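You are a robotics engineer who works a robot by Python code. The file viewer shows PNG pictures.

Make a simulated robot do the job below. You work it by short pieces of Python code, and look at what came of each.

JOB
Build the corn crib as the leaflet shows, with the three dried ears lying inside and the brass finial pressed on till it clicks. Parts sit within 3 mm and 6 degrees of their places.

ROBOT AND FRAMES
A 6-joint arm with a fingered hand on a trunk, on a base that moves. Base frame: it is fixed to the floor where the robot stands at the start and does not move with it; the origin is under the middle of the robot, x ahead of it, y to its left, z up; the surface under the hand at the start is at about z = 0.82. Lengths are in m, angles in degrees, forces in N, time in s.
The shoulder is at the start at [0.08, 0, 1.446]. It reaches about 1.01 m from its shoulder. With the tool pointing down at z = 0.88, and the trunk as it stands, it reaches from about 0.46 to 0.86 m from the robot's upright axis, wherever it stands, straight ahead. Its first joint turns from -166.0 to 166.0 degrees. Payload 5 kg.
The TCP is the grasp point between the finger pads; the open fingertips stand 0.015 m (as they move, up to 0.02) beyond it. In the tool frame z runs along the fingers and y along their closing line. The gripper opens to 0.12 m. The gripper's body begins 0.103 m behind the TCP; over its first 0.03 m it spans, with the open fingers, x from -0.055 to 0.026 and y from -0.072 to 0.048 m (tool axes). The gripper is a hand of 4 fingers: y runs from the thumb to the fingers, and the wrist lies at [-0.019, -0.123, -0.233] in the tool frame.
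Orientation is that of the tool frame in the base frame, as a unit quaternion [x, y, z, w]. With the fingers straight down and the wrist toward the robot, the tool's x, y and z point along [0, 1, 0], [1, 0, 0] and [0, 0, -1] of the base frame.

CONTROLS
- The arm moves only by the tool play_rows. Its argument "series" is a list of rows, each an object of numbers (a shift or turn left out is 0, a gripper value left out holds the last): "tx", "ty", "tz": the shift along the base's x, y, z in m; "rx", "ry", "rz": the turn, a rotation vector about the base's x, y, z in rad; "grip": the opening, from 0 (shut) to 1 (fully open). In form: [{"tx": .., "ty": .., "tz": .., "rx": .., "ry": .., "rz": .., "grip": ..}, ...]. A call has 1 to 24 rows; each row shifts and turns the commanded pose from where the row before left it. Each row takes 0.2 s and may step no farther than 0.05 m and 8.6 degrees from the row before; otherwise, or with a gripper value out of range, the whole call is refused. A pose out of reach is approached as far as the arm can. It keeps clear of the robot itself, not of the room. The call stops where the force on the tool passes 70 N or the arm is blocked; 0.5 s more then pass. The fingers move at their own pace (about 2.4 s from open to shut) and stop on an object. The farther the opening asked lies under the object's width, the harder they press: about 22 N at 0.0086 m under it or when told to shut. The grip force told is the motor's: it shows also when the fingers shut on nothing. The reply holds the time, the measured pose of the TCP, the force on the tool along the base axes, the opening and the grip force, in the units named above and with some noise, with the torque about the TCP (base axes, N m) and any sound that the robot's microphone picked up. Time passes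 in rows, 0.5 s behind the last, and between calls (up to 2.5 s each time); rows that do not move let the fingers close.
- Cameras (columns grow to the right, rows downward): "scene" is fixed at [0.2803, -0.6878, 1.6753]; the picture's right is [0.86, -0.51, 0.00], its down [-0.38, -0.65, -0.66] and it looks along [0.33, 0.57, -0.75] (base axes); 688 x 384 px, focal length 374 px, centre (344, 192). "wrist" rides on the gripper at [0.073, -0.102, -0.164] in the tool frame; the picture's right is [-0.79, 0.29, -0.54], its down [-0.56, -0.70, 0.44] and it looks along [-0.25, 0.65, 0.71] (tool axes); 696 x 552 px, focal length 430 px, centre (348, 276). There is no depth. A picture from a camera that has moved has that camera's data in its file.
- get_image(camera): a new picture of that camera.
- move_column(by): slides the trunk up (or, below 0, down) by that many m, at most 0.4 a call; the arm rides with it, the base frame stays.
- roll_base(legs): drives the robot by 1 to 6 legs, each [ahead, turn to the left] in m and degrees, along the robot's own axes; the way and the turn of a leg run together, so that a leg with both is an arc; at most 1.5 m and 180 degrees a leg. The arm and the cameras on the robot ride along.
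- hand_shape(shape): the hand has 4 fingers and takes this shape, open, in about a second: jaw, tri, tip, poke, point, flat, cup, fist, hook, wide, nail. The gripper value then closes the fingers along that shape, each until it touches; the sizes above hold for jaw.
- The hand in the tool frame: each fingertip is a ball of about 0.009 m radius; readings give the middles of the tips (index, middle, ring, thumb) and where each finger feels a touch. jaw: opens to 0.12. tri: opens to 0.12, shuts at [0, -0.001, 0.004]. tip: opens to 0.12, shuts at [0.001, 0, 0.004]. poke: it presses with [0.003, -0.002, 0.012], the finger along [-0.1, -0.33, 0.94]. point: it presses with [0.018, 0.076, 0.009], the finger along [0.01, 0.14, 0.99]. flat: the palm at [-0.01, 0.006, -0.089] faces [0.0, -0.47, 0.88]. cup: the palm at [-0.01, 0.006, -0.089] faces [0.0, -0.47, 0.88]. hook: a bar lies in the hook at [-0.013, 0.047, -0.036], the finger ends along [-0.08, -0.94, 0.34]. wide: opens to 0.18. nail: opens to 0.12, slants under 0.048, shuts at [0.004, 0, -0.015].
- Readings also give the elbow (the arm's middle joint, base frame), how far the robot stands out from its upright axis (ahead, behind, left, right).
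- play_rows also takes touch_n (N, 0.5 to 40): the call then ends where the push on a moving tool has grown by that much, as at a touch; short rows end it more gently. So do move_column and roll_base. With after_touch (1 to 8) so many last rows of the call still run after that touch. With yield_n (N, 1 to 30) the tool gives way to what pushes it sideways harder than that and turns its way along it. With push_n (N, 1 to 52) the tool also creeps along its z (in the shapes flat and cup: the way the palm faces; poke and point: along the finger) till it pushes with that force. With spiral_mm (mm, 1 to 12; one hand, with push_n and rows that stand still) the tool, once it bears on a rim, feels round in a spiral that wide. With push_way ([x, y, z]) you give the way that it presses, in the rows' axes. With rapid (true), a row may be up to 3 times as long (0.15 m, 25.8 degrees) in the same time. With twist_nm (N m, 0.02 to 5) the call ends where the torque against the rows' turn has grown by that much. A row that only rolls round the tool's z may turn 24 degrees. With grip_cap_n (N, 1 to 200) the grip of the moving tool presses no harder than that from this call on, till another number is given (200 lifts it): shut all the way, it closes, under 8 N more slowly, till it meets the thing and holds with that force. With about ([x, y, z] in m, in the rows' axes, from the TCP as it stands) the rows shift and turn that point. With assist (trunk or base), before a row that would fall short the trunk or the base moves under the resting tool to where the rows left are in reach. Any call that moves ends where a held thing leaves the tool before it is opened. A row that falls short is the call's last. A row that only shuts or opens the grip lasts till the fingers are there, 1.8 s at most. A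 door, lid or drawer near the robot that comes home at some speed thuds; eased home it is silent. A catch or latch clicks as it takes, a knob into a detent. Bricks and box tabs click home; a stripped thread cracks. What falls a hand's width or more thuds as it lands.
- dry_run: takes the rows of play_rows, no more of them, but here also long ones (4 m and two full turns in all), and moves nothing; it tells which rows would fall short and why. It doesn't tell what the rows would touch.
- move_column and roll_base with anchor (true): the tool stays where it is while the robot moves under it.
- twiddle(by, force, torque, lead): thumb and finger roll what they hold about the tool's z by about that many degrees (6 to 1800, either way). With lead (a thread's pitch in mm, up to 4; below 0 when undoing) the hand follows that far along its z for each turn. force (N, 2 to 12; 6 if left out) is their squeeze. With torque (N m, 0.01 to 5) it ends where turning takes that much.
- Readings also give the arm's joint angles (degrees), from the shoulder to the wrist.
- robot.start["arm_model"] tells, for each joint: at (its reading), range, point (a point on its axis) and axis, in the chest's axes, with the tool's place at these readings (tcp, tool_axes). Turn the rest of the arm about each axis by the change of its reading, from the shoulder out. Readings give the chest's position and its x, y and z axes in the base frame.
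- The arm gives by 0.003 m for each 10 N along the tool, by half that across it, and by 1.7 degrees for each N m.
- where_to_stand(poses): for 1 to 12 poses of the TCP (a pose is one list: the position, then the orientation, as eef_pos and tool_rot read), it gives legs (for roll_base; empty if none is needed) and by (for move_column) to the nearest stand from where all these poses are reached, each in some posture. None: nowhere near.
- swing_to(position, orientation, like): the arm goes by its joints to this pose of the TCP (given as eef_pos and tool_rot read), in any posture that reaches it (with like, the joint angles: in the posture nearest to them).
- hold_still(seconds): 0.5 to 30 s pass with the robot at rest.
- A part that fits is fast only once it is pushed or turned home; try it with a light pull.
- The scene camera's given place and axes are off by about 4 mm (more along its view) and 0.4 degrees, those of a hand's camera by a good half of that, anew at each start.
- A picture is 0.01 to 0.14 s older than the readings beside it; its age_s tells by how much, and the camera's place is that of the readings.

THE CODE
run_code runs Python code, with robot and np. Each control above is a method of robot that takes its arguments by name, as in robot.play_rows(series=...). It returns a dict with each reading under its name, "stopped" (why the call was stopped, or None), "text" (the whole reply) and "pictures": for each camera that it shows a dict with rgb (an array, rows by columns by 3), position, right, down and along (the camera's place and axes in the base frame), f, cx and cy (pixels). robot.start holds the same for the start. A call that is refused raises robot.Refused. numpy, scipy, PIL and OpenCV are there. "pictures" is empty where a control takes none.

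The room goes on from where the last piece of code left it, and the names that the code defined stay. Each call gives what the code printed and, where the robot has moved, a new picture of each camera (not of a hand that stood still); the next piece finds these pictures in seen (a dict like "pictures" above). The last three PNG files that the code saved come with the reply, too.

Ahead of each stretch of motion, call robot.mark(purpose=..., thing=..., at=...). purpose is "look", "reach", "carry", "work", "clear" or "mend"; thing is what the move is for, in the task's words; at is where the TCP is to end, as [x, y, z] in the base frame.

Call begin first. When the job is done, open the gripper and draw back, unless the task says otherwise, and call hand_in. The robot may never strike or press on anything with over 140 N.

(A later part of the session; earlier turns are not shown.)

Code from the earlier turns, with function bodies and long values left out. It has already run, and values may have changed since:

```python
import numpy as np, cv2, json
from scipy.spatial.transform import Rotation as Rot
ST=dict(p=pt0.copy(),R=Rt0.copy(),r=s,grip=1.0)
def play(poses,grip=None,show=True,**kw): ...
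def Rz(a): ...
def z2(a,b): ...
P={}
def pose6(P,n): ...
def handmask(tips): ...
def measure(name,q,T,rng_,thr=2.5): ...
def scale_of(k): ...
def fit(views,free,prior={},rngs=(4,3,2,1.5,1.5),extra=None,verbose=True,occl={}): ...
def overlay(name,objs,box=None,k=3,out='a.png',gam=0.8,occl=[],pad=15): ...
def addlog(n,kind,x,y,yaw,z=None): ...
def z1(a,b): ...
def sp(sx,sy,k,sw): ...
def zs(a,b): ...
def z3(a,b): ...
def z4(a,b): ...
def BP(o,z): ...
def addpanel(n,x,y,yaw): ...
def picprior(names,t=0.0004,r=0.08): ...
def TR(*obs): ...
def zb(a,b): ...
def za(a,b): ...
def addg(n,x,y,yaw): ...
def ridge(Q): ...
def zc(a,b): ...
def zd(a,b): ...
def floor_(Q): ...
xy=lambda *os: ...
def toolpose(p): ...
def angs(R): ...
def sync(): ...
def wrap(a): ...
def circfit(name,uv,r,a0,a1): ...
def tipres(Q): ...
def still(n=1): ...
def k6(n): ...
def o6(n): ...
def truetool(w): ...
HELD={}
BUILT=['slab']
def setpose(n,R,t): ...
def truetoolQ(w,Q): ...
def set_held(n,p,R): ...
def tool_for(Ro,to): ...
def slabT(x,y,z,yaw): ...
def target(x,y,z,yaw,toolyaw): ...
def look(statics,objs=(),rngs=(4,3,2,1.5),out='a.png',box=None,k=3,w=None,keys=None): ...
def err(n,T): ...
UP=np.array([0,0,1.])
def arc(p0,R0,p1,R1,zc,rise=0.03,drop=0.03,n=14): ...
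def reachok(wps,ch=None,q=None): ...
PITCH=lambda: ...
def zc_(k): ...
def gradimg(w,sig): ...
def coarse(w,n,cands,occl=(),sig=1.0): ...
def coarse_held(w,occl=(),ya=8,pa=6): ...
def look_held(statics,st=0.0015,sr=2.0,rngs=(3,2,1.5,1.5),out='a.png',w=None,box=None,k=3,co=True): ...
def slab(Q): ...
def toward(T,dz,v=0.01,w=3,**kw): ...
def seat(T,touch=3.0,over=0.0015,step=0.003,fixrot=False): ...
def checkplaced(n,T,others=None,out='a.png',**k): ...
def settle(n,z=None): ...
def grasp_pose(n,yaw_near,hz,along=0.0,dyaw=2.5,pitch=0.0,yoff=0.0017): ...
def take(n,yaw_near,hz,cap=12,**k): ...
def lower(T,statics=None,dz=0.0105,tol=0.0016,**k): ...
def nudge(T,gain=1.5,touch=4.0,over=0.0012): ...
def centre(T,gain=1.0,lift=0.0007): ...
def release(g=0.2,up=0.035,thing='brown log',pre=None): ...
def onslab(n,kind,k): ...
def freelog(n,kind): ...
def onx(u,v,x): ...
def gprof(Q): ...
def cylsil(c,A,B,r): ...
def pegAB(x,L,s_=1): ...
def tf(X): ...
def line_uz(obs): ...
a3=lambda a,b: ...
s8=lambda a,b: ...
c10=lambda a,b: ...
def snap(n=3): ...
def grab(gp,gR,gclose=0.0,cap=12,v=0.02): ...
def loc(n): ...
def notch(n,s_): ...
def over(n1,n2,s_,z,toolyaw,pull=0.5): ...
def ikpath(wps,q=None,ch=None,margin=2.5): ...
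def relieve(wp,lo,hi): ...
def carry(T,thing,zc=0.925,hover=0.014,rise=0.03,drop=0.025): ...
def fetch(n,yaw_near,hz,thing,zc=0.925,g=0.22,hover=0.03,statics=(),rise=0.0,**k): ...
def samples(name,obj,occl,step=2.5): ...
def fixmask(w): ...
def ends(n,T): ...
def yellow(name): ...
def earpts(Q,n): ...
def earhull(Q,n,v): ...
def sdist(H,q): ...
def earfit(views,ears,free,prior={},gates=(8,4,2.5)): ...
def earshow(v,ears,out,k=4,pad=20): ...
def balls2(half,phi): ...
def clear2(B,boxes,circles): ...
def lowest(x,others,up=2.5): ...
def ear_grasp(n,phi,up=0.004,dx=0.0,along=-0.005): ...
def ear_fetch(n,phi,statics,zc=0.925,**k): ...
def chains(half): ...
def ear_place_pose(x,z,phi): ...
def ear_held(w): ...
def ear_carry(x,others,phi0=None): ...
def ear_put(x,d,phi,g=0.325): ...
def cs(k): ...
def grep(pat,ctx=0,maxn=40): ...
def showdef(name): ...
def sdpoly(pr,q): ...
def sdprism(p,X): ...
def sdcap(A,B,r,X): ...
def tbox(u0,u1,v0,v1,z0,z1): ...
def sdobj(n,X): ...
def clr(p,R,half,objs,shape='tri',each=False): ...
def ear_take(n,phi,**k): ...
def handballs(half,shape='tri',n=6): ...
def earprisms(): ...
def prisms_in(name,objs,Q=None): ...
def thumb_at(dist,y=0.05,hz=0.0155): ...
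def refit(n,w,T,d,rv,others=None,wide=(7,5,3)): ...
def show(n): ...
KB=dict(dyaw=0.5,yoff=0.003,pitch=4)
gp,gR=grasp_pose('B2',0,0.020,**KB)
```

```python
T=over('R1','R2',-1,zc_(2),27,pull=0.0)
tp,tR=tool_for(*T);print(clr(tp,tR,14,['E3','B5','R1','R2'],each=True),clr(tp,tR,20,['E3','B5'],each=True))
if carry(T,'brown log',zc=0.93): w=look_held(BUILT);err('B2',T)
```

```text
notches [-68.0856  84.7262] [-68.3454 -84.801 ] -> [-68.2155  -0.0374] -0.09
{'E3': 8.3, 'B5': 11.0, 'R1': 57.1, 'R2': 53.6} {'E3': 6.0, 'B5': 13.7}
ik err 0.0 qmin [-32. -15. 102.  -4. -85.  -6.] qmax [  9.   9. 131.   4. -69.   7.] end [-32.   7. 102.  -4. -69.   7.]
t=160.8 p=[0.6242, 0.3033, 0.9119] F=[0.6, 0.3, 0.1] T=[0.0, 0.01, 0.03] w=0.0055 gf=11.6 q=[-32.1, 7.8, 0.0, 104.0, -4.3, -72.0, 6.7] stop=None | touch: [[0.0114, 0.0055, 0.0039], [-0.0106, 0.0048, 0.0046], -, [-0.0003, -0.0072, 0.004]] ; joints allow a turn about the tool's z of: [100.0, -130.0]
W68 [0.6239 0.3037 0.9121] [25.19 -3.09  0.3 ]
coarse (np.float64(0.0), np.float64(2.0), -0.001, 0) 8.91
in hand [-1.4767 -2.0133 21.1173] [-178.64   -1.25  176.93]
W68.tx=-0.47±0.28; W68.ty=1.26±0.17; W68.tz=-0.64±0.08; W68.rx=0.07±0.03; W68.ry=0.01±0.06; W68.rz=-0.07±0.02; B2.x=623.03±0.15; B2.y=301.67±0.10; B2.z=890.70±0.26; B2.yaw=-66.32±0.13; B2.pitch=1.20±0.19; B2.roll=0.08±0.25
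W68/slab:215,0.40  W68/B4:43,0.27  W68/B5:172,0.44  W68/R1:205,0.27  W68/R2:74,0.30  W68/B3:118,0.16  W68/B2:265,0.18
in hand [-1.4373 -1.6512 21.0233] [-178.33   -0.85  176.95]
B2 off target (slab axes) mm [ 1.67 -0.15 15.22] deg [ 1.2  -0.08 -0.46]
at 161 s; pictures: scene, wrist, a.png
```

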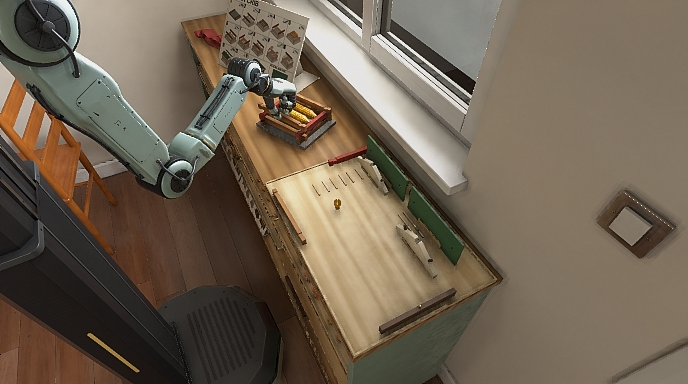

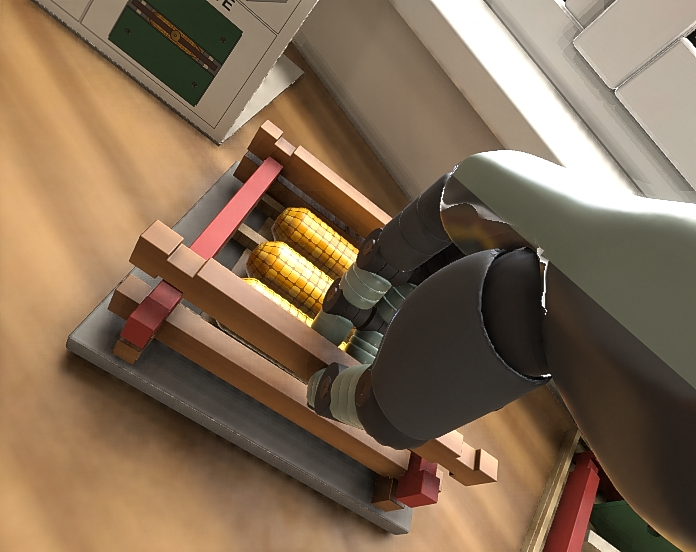

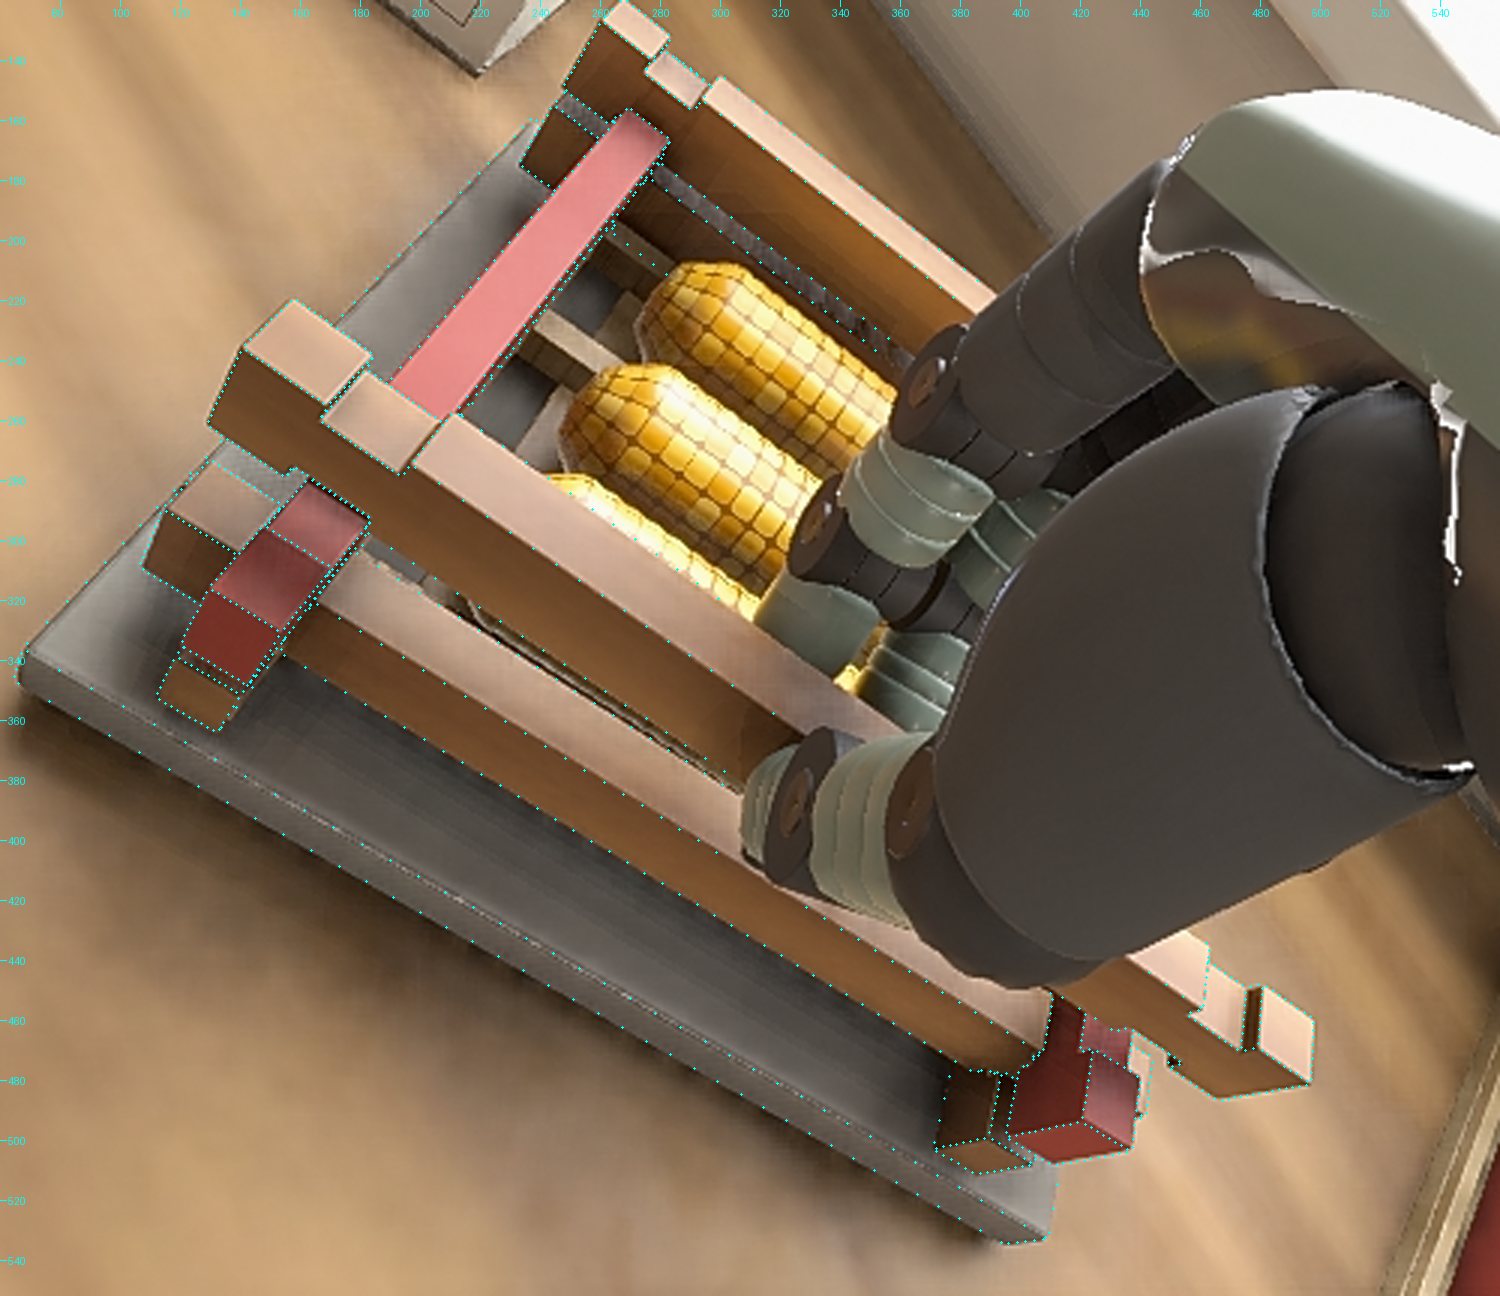

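```python
def refine(views,objs,s=0.0004,held=None):
    pr={k:(P[k],s if k[-1]!='w' else s*500) for k in xy(*objs)}
    fr=sum([k6(v) for v in views],[])+xy(*objs)
    fit(views,fr,{**picprior(list(views),0.0012,0.2),**pr},rngs=(2,1.5,1.5),verbose=False,occl={} if held is None else held)
    for n in objs: show(n)
B0=list(BUILT)
refine({'W64':B0,'W68':B0},['R1','R2','B3'],held={'W68':['B2']})
T=over('R1','R2',-1,zc_(2),27,pull=0.0)
w=look_held(BUILT,w='W68',co=False,out=None)
w=lower(T);ends('B2',T)
```

```text
R1 [67.83 84.29 23.71] [-68.24  84.77  23.71]
R2 [ 67.88 -84.96  23.71] [-68.19 -84.48  23.71]
B3 [67.95 84.77 37.22] [ 67.75 -85.28  37.22]
notches [-68.242   84.7661] [-68.1886 -84.4832] -> [-68.2153   0.1414] 0.02
W68.tx=-0.71±0.27; W68.ty=1.45±0.17; W68.tz=-0.50±0.08; W68.rx=0.12±0.03; W68.ry=0.04±0.06; W68.rz=-0.07±0.02; B2.x=623.10±0.15; B2.y=301.77±0.10; B2.z=890.47±0.26; B2.yaw=-66.32±0.13; B2.pitch=1.18±0.19; B2.roll=0.12±0.25
W68/slab:220,0.29  W68/B4:44,0.31  W68/B5:169,0.47  W68/R1:204,0.26  W68/R2:74,0.23  W68/B3:118,0.13  W68/B2:266,0.17
in hand [-1.4383 -1.6371 21.0494] [-178.32   -0.83  176.95]
t=161.5 p=[0.6204, 0.3039, 0.9063] F=[0.4, 0.2, 0.3] T=[0.01, 0.01, 0.0] w=0.0056 gf=11.7 q=[-32.6, 7.5, 0.0, 103.7, -5.0, -71.6, 6.0] stop=None | touch: [[0.0108, 0.0046, 0.004], [-0.0115, 0.0051, 0.0053], -, [0.0008, -0.0071, 0.0033]] ; joints allow a turn about the tool's z of: [100.0, -130.0]
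W69 [0.6207 0.3037 0.9065] [26.24 -2.95 -0.9 ]
coarse (np.float64(0.0), np.float64(0.0), 0, 0) 9.26
in hand [-1.4383 -1.6371 21.0494] [-178.32   -0.83  176.95]
W69.tx=-0.49±0.29; W69.ty=0.22±0.18; W69.tz=0.50±0.08; W69.rx=-0.04±0.04; W69.ry=0.05±0.06; W69.rz=0.03±0.03; B2.x=621.04±0.16; B2.y=301.82±0.10; B2.z=884.73±0.27; B2.yaw=-65.39±0.13; B2.pitch=-0.00±0.20; B2.roll=-0.04±0.25
W69/slab:206,0.26  W69/B4:42,0.32  W69/B5:135,0.58  W69/R1:187,0.29  W69/R2:71,0.28  W69/B3:117,0.12  W69/B2:265,0.17
in hand [-1.4672 -1.5991 21.0724] [-178.44   -0.83  176.98]
B2 off target (slab axes) mm [-0.08  0.62  9.25] deg [-0.    0.04  0.37]
t=163.2 p=[0.6204, 0.3014, 0.9001] F=[0.4, 0.3, 1.4] T=[0.0, 0.03, 0.0] w=0.0062 gf=12.4 q=[-32.7, 7.1, 0.0, 102.8, -5.3, -70.4, 6.6] stop=stopped in row 5: the force on the tool changed by as much as was asked; the commanded pose now lies on the row's line, as far along as the tool got | touch: [[0.0105, 0.0047, 0.0044], [-0.0116, 0.005, 0.0057], -, [-0.0007, -0.0077, 0.0036]] ; joints allow a turn about the tool's z of: [100.0, -140.0] ; stopped in row 5: the force on the tool changed by as much as was asked; the commanded pose now lies on the row's line, as far along as the tool got
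W70 [0.6205 0.3018 0.8996] [25.77 -2.93 -0.73]
coarse (np.float64(-1.0), np.float64(1.0), 0, 0) 9.09
in hand [-1.2054 -1.5783 21.0954] [-179.44   -1.83  176.95]
W70.tx=-1.51±0.28; W70.ty=0.70±0.18; W70.tz=0.96±0.08; W70.rx=-0.01±0.04; W70.ry=0.09±0.06; W70.rz=0.04±0.03; B2.x=620.26±0.17; B2.y=300.01±0.09; B2.z=876.93±0.27; B2.yaw=-64.67±0.12; B2.pitch=1.13±0.18; B2.roll=-1.12±0.27
W70/slab:211,0.26  W70/B4:44,0.20  W70/B5:104,0.56  W70/R1:172,0.20  W70/R2:69,0.27  W70/B3:121,0.13  W70/B2:249,0.15
in hand [-1.5027 -1.9158 20.9602] [-179.58   -1.88  175.89]
B2 off target (slab axes) mm [-1.54 -0.71  1.45] deg [1.12 1.13 1.1 ]
ends [ 0.1 -0.7 -0.2] [-3.2 -0.7  3.1]
at 163 s; pictures: scene, wrist, b.png, a.png
```

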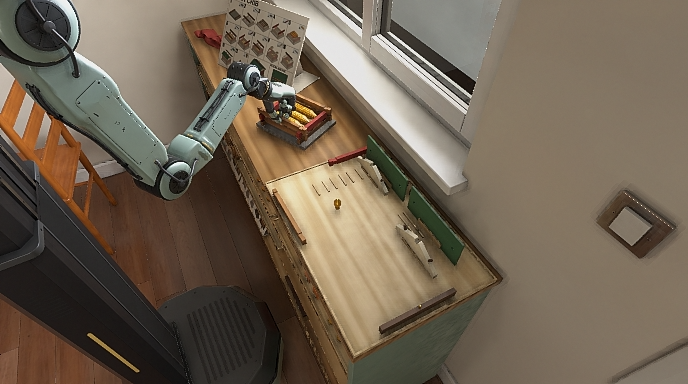

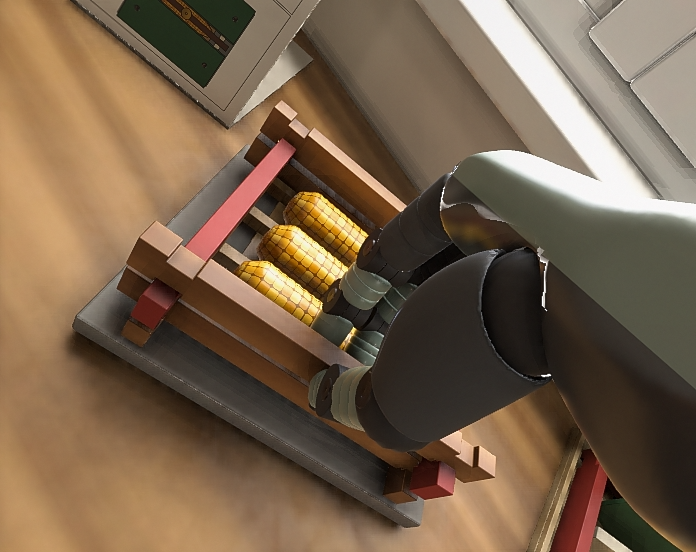

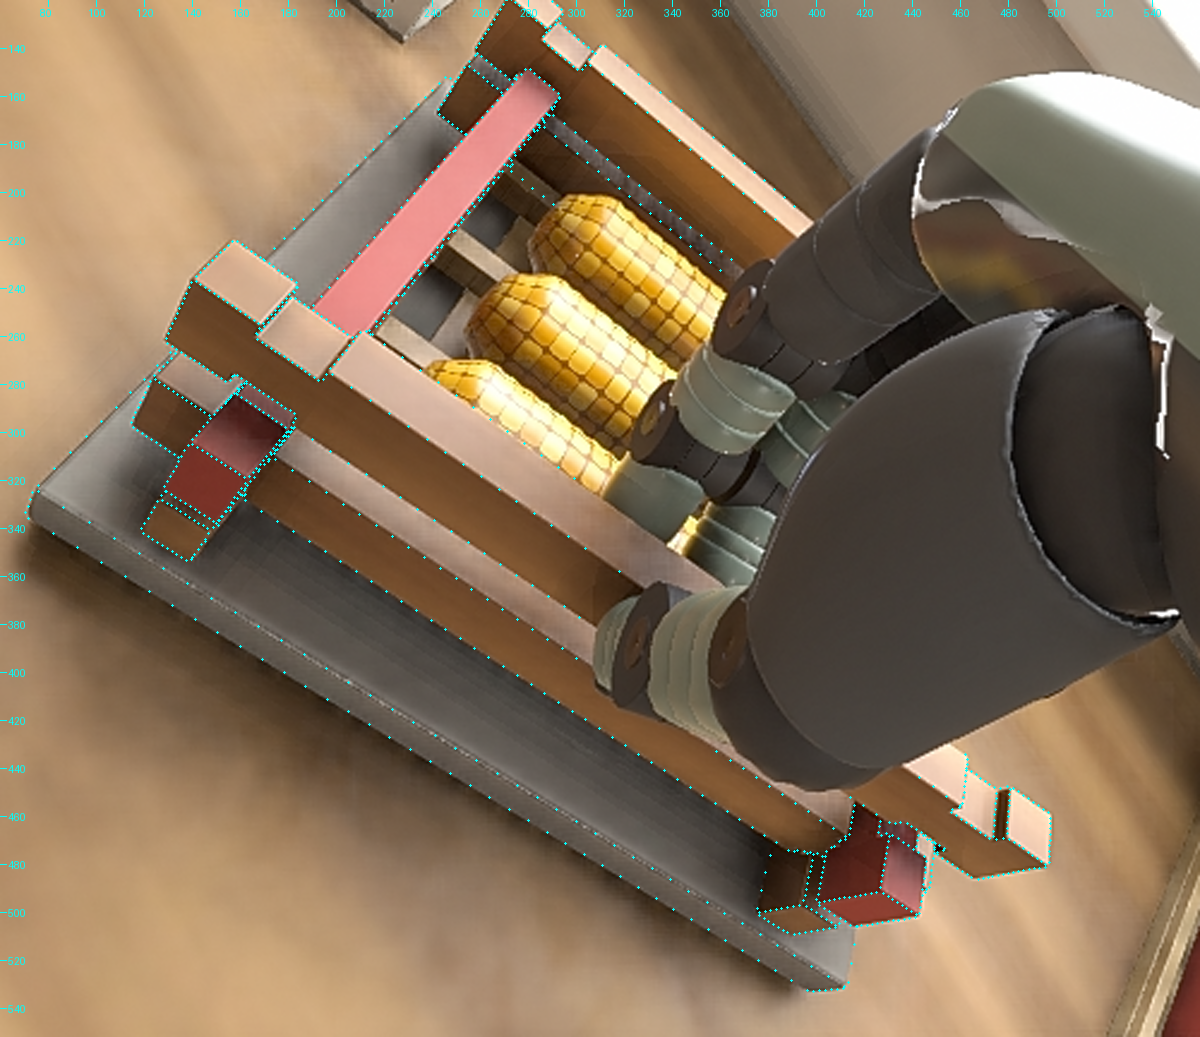

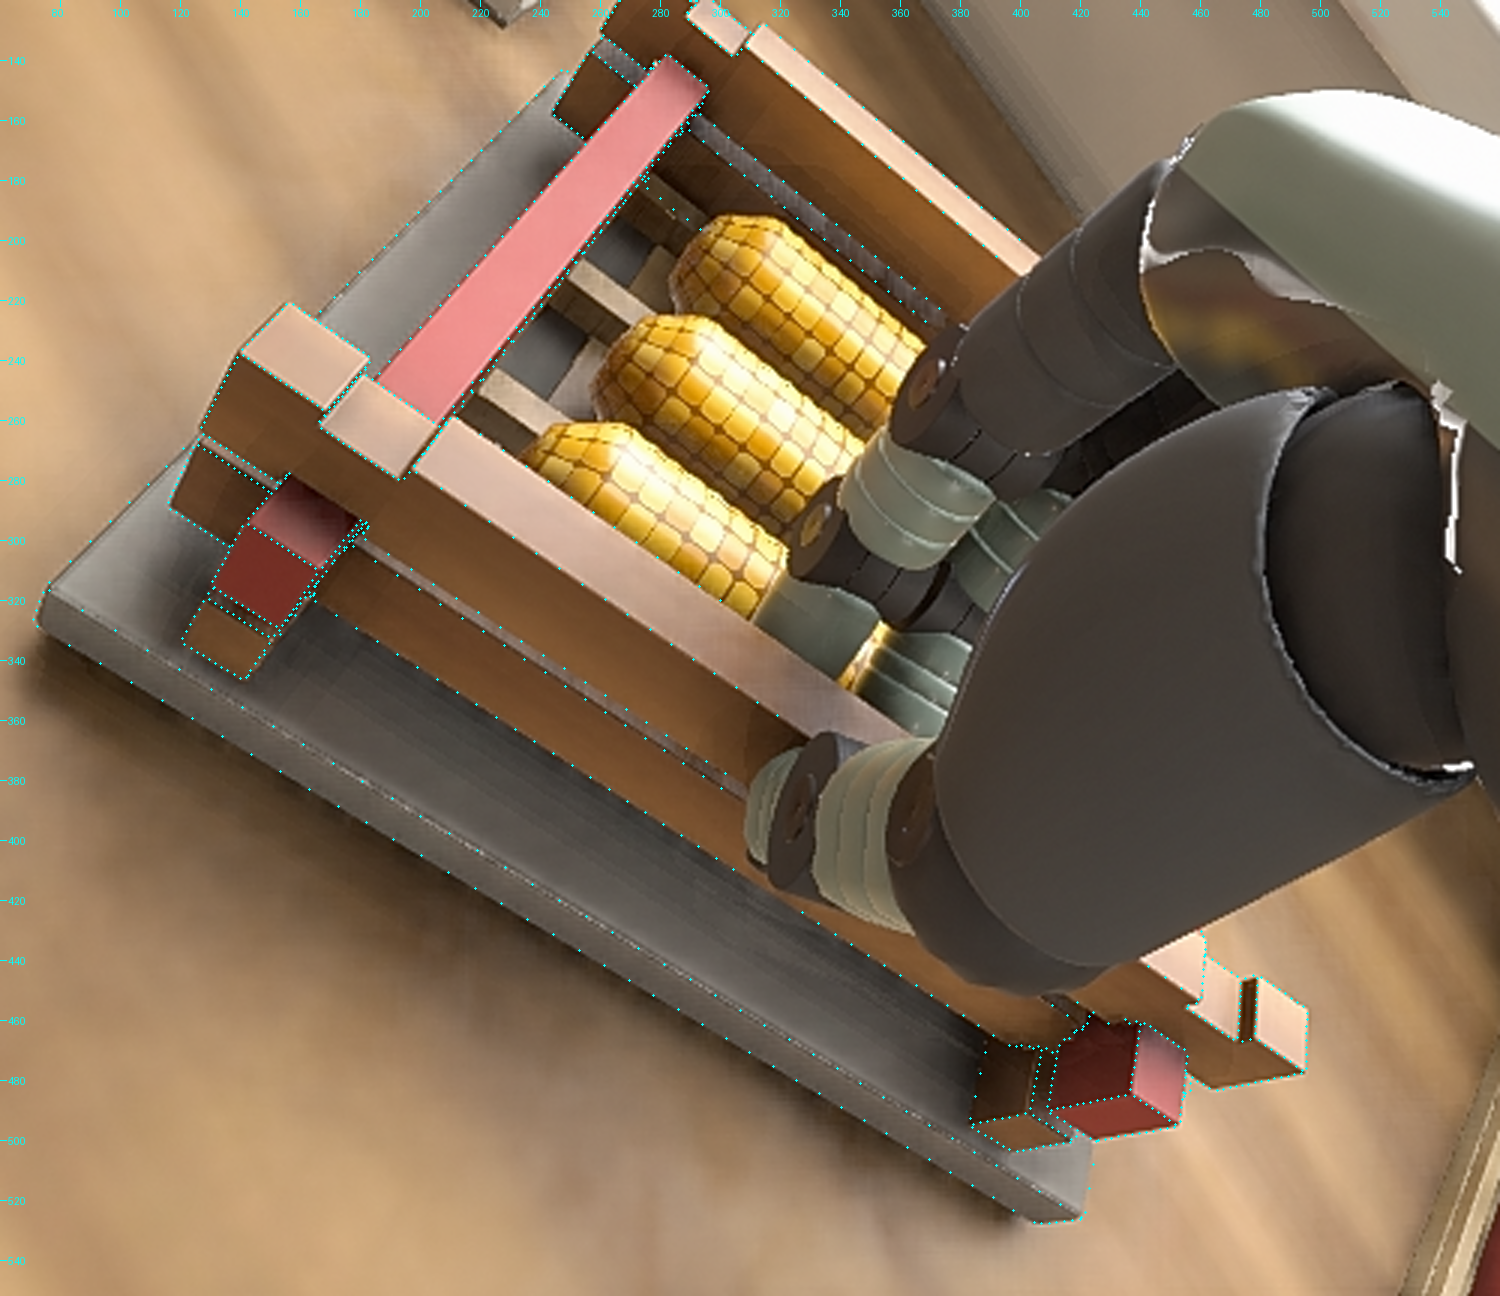

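```python
nudge(T,gain=1.0,touch=4.5);w=look_held(BUILT);err('B2',T);ends('B2',T)
```

```text
t=164.8 p=[0.6216, 0.3017, 0.8983] F=[0.1, -0.4, 2.0] T=[0.0, 0.0, 0.02] w=0.0065 gf=11.8 q=[-33.0, 7.3, 0.0, 102.5, -6.2, -70.4, 8.0] stop=stopped in row 4: the force on the tool changed by as much as was asked; the commanded pose now lies on the row's line, as far along as the tool got | touch: [[0.0107, 0.0044, 0.0037], [-0.0112, 0.005, 0.0054], -, [-0.0008, -0.0065, 0.0047]] ; joints allow a turn about the tool's z of: [100.0, -160.0] ; stopped in row 4: the force on the tool changed by as much as was asked; the commanded pose now lies on the row's line, as far along as the tool got
W71 [0.6222 0.3026 0.8986] [24.75 -2.83 -0.71]
coarse (np.float64(-0.5), np.float64(0.0), 0, 0) 8.75
in hand [-1.5194 -1.9026 20.9602] [179.92  -1.88 175.89]
W71.tx=-1.54±0.28; W71.ty=0.78±0.18; W71.tz=-0.02±0.08; W71.rx=0.10±0.04; W71.ry=0.11±0.06; W71.rz=0.01±0.03; B2.x=621.34±0.17; B2.y=300.80±0.09; B2.z=876.78±0.28; B2.yaw=-64.94±0.12; B2.pitch=1.10±0.18; B2.roll=-1.25±0.27
W71/slab:201,0.37  W71/B4:47,0.25  W71/B5:112,0.38  W71/R1:195,0.34  W71/R2:68,0.33  W71/B3:123,0.11  W71/B2:251,0.17
in hand [-1.6552 -2.0735 20.9335] [179.75  -1.87 175.78]
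B2 off target (slab axes) mm [-0.23 -0.43  1.3 ] deg [1.09 1.26 0.83]
ends [ 1.  -0.4 -0.3] [-1.5 -0.5  2.9]
at 165 s; pictures: scene, wrist, a.png
```

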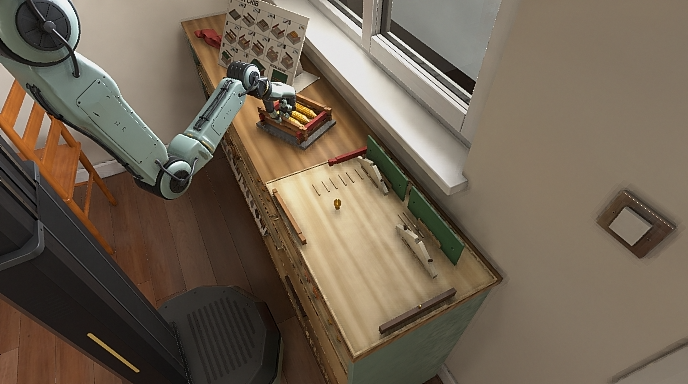

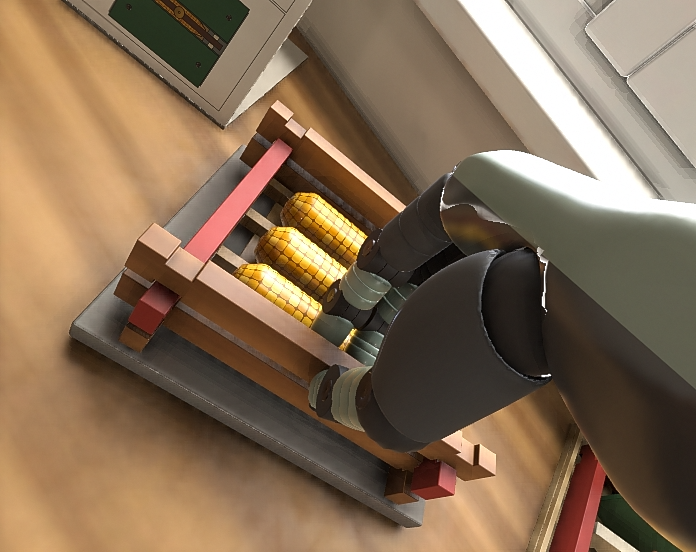

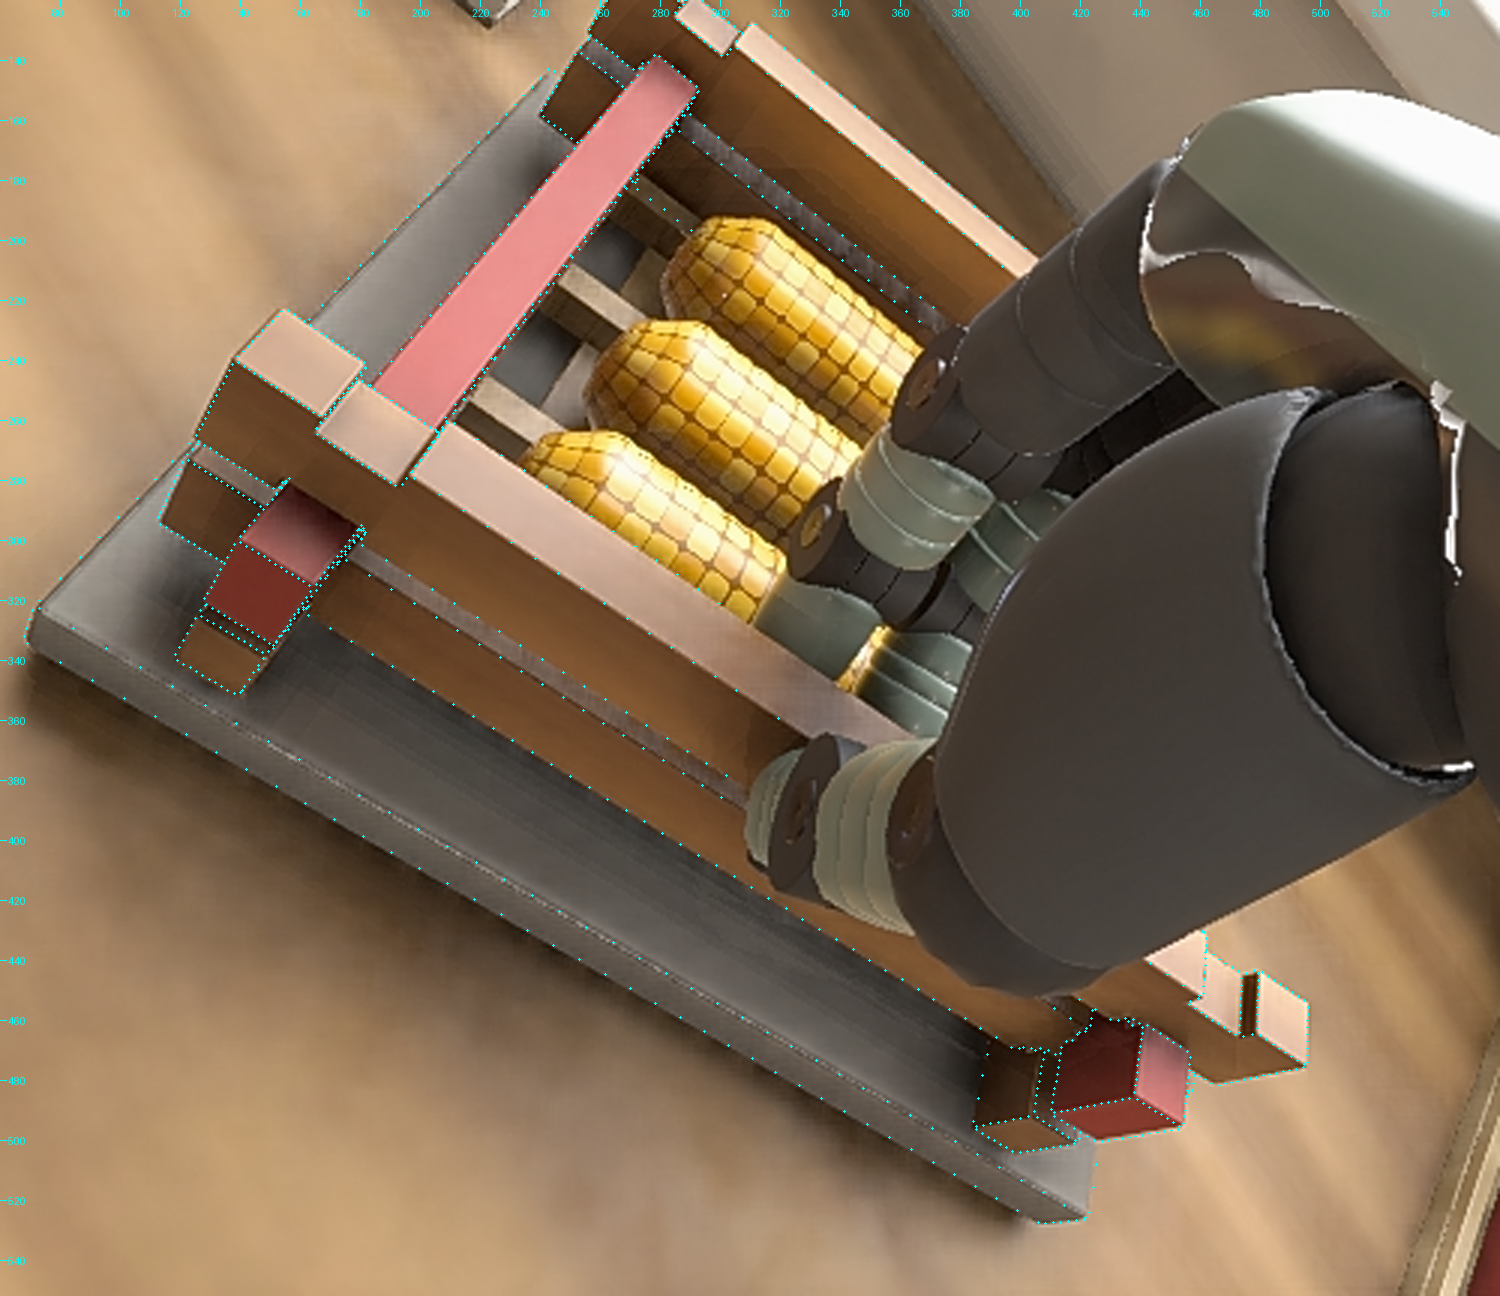

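```python
def nudge2(T,gain=1.0,lift=0.0015,touch=4.0,over=0.001,rgain=None):
    Ro,to=pose6(P,HELD['n']);rv=Rot.from_matrix(T[0]@Ro.T).as_rotvec();a=np.degrees(rv[2])*(rgain or gain)
    tilt=Ro[:,1]*(rv@Ro[:,1]);d=T[1]-to;dz=d[2];d=np.r_[d[:2]*gain,0]
    def pose(f,z):
        M=Rz(a)@Rot.from_rotvec(tilt*f).as_matrix();return to+M@(ST['p']-to)+d+UP*z,M@ST['R']
    n=max(2,int(np.ceil((over-dz+lift)/0.0018)))
    ps=[(ST['p']+UP*lift,ST['R']),pose(0,lift),pose(0,lift)]+[pose(min(1,(i+1)/(n-0.5)),lift+(dz-over-lift)*(i+1)/n) for i in range(n)]
    return play(ps,touch_n=touch)
nudge2(T,gain=1.0,rgain=1.15,touch=5);w=look_held(BUILT);err('B2',T);ends('B2',T)
```

```text
t=166.8 p=[0.6205, 0.3035, 0.8985] F=[0.4, 0.0, 2.0] T=[0.06, 0.07, 0.0] w=0.0061 gf=12.4 q=[-33.8, 7.6, 0.0, 102.2, -7.9, -70.9, 9.5] stop=stopped in row 6: the force on the tool changed by as much as was asked; the commanded pose now lies on the row's line, as far along as the tool got | touch: [[0.0118, 0.0053, 0.004], [-0.0109, 0.0049, 0.0048], -, [-0.0006, -0.007, 0.0041]] ; joints allow a turn about the tool's z of: [100.0, -170.0] ; stopped in row 6: the force on the tool changed by as much as was asked; the commanded pose now lies on the row's line, as far along as the tool got
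W72 [0.6213 0.3042 0.8991] [23.79 -2.76 -1.47]
coarse (np.float64(0.0), np.float64(1.0), 0, 0) 9.11
in hand [-1.3681 -2.0735 20.9599] [179.75  -2.87 175.78]
W72.tx=-0.48±0.26; W72.ty=0.70±0.16; W72.tz=1.07±0.08; W72.rx=0.04±0.03; W72.ry=0.07±0.06; W72.rz=-0.00±0.02; B2.x=621.56±0.17; B2.y=301.60±0.08; B2.z=877.13±0.27; B2.yaw=-66.09±0.12; B2.pitch=1.14±0.17; B2.roll=-1.02±0.26
W72/slab:189,0.34  W72/B4:62,0.31  W72/B5:130,0.47  W72/R1:209,0.20  W72/R2:67,0.25  W72/B3:131,0.17  W72/B2:262,0.20
in hand [-1.4821 -2.2018 20.8053] [179.92  -2.65 176.16]
B2 off target (slab axes) mm [0.3  0.2  1.65] deg [ 1.14  1.02 -0.31]
ends [-0.2  0.2 -0. ] [0.8 0.2 3.3]
at 167 s; pictures: scene, wrist, a.png
```

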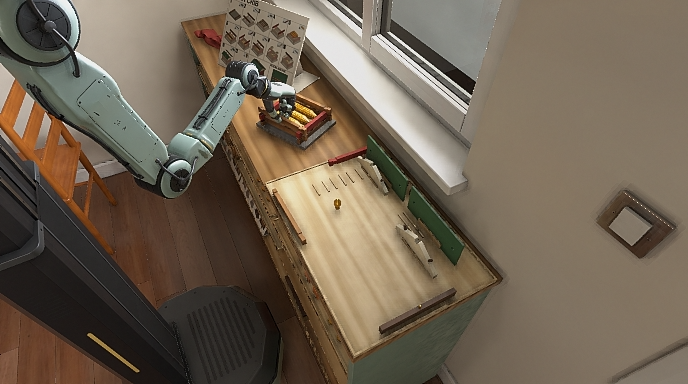

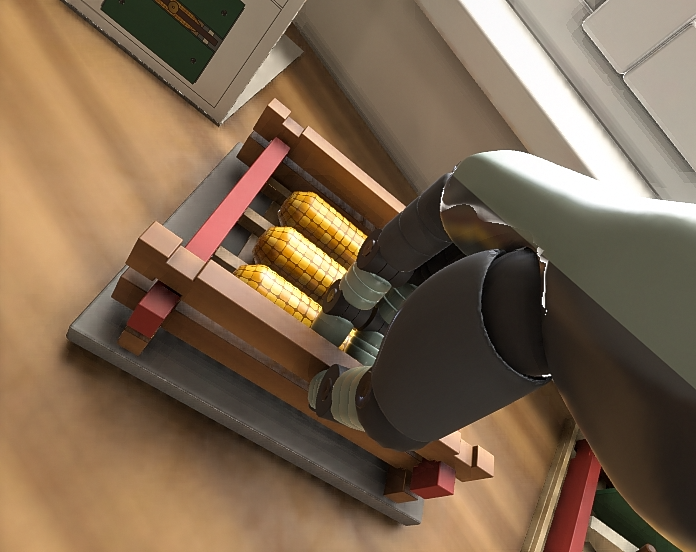

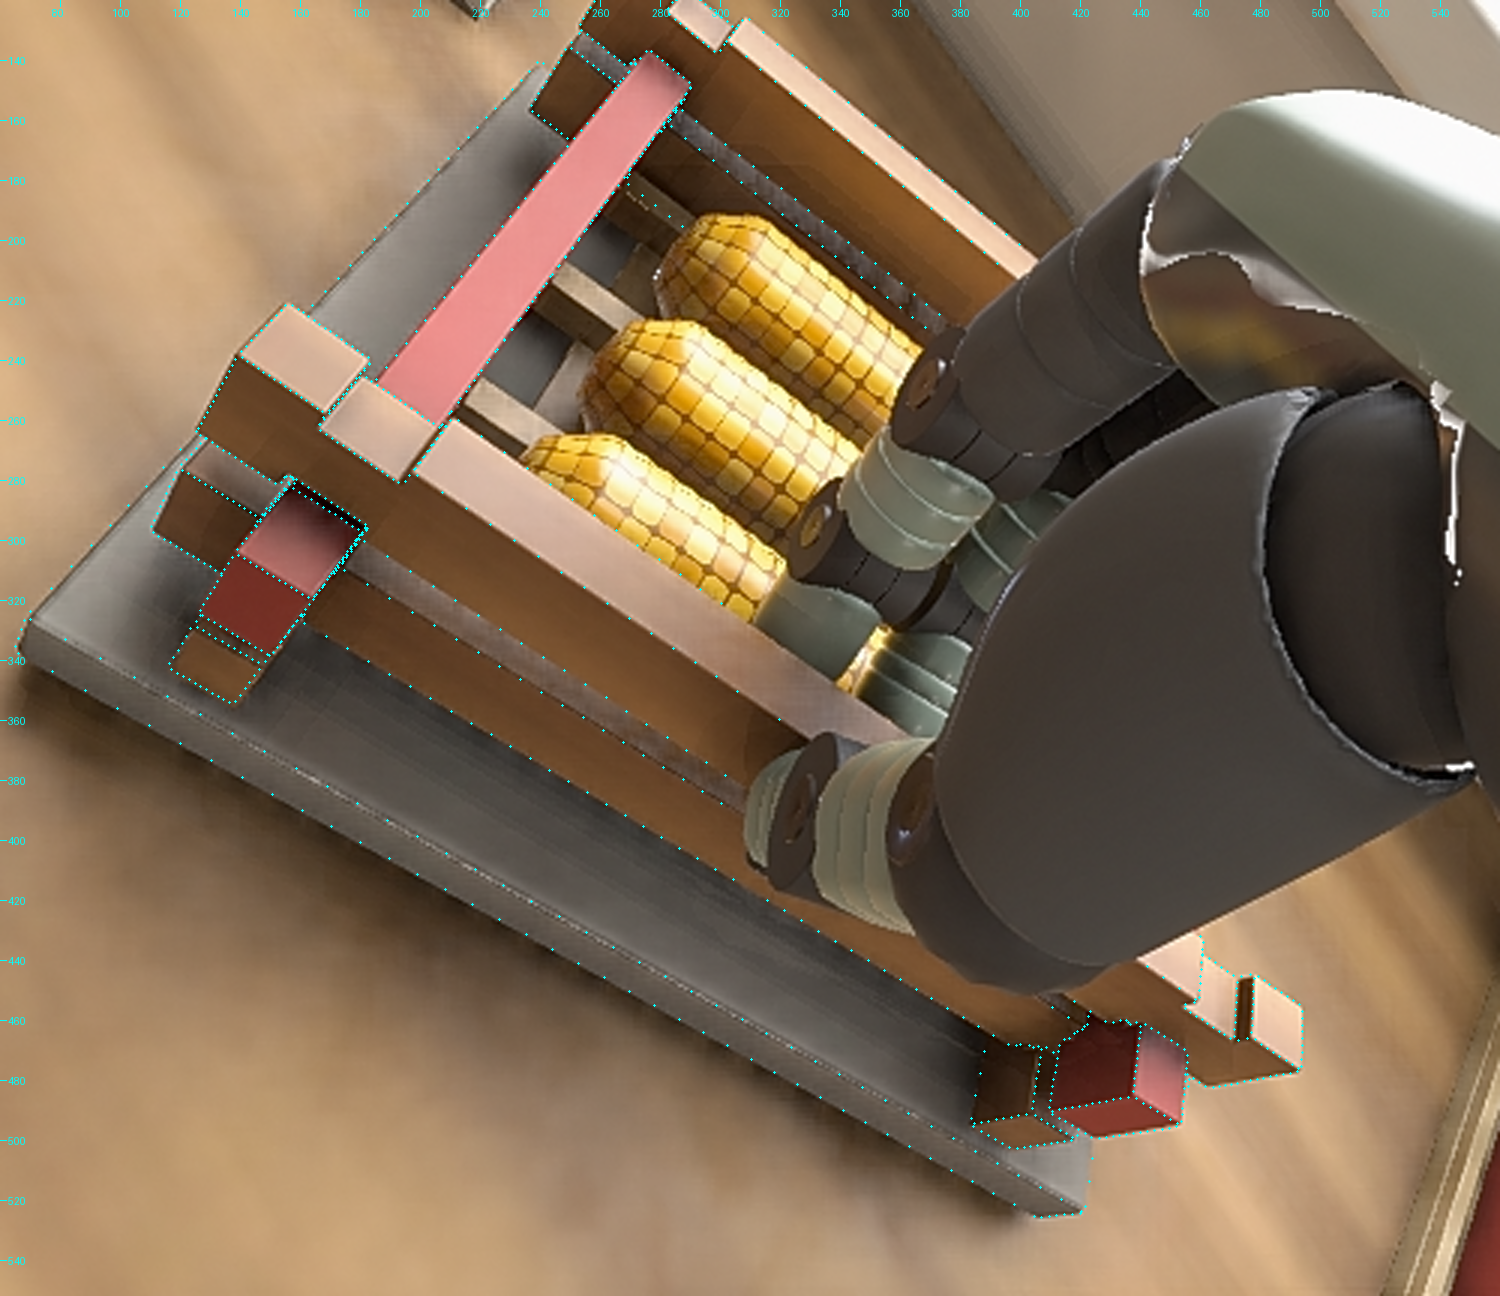

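```python
def sweep(T,s_seated,dx,dy,touch=6,down=0.0036,n=3):
    """held log, one end seated: move the high end by dx,dy (slab axes), then tip it down about the seated end"""
    Ro,to=pose6(P,HELD['n']);c=P['cR'] if HELD['n'][0] in 'RG' and HELD['n']!='RG' else P['cB'];Rs=pose6(P,'slab')[0]
    piv=to+s_seated*c*Ro[:,0];arm=-2*s_seated*c*Ro[:,0];d=Rs@np.array([dx,dy,0]);u=arm/np.linalg.norm(arm);dl=u*(d@u);dt=d-dl
    ps=[]
    for f,g in[(0.5,0.1),(1,0.2),(1,0.3)]+[(1,0.3+0.85*(i+1)/n) for i in range(n)]:
        M=Rot.from_rotvec(np.cross(arm,dt*f-UP*down*g)/(arm@arm)).as_matrix();ps.append((piv+M@(ST['p']-piv)+dl*f,M@ST['R']))
    return play(ps,touch_n=touch)
sweep(T,+1,-0.0012,-0.0005);w=look_held(BUILT);err('B2',T);ends('B2',T)
```

```text
t=168.5 p=[0.621, 0.302, 0.897] F=[1.9, -1.0, 3.1] T=[0.0, 0.01, -0.01] w=0.006 gf=12.4 q=[-34.5, 7.4, 0.0, 102.0, -9.5, -70.6, 9.1] stop=None | touch: [[0.0107, 0.0051, 0.004], [-0.0103, 0.0055, 0.005], -, [-0.0014, -0.007, 0.0038]] ; joints allow a turn about the tool's z of: [100.0, -180.0]
W73 [0.6209 0.3033 0.8968] [24.3  -2.94 -2.9 ]
coarse (np.float64(0.5), np.float64(0.0), 0, 0) 9.02
in hand [-1.4628 -2.2146 20.8053] [-179.58   -2.65  176.16]
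W73.tx=-0.65±0.24; W73.ty=-0.10±0.15; W73.tz=0.87±0.08; W73.rx=-0.02±0.03; W73.ry=-0.02±0.05; W73.rz=-0.03±0.02; B2.x=621.25±0.17; B2.y=300.94±0.08; B2.z=875.07±0.27; B2.yaw=-65.84±0.12; B2.pitch=-0.09±0.18; B2.roll=-1.21±0.26
W73/slab:193,0.19  W73/B4:59,0.29  W73/B5:112,0.22  W73/R1:149,0.23  W73/R2:66,0.29  W73/B3:130,0.13  W73/B2:252,0.15
in hand [-1.5606 -2.1519 20.7692] [-179.85   -2.82  175.88]
B2 off target (slab axes) mm [-0.26 -0.27 -0.41] deg [-0.09  1.21 -0.08]
ends [-0.4 -0.3 -0.3] [-0.1 -0.3 -0.5]
at 169 s; pictures: scene, wrist, a.png
```

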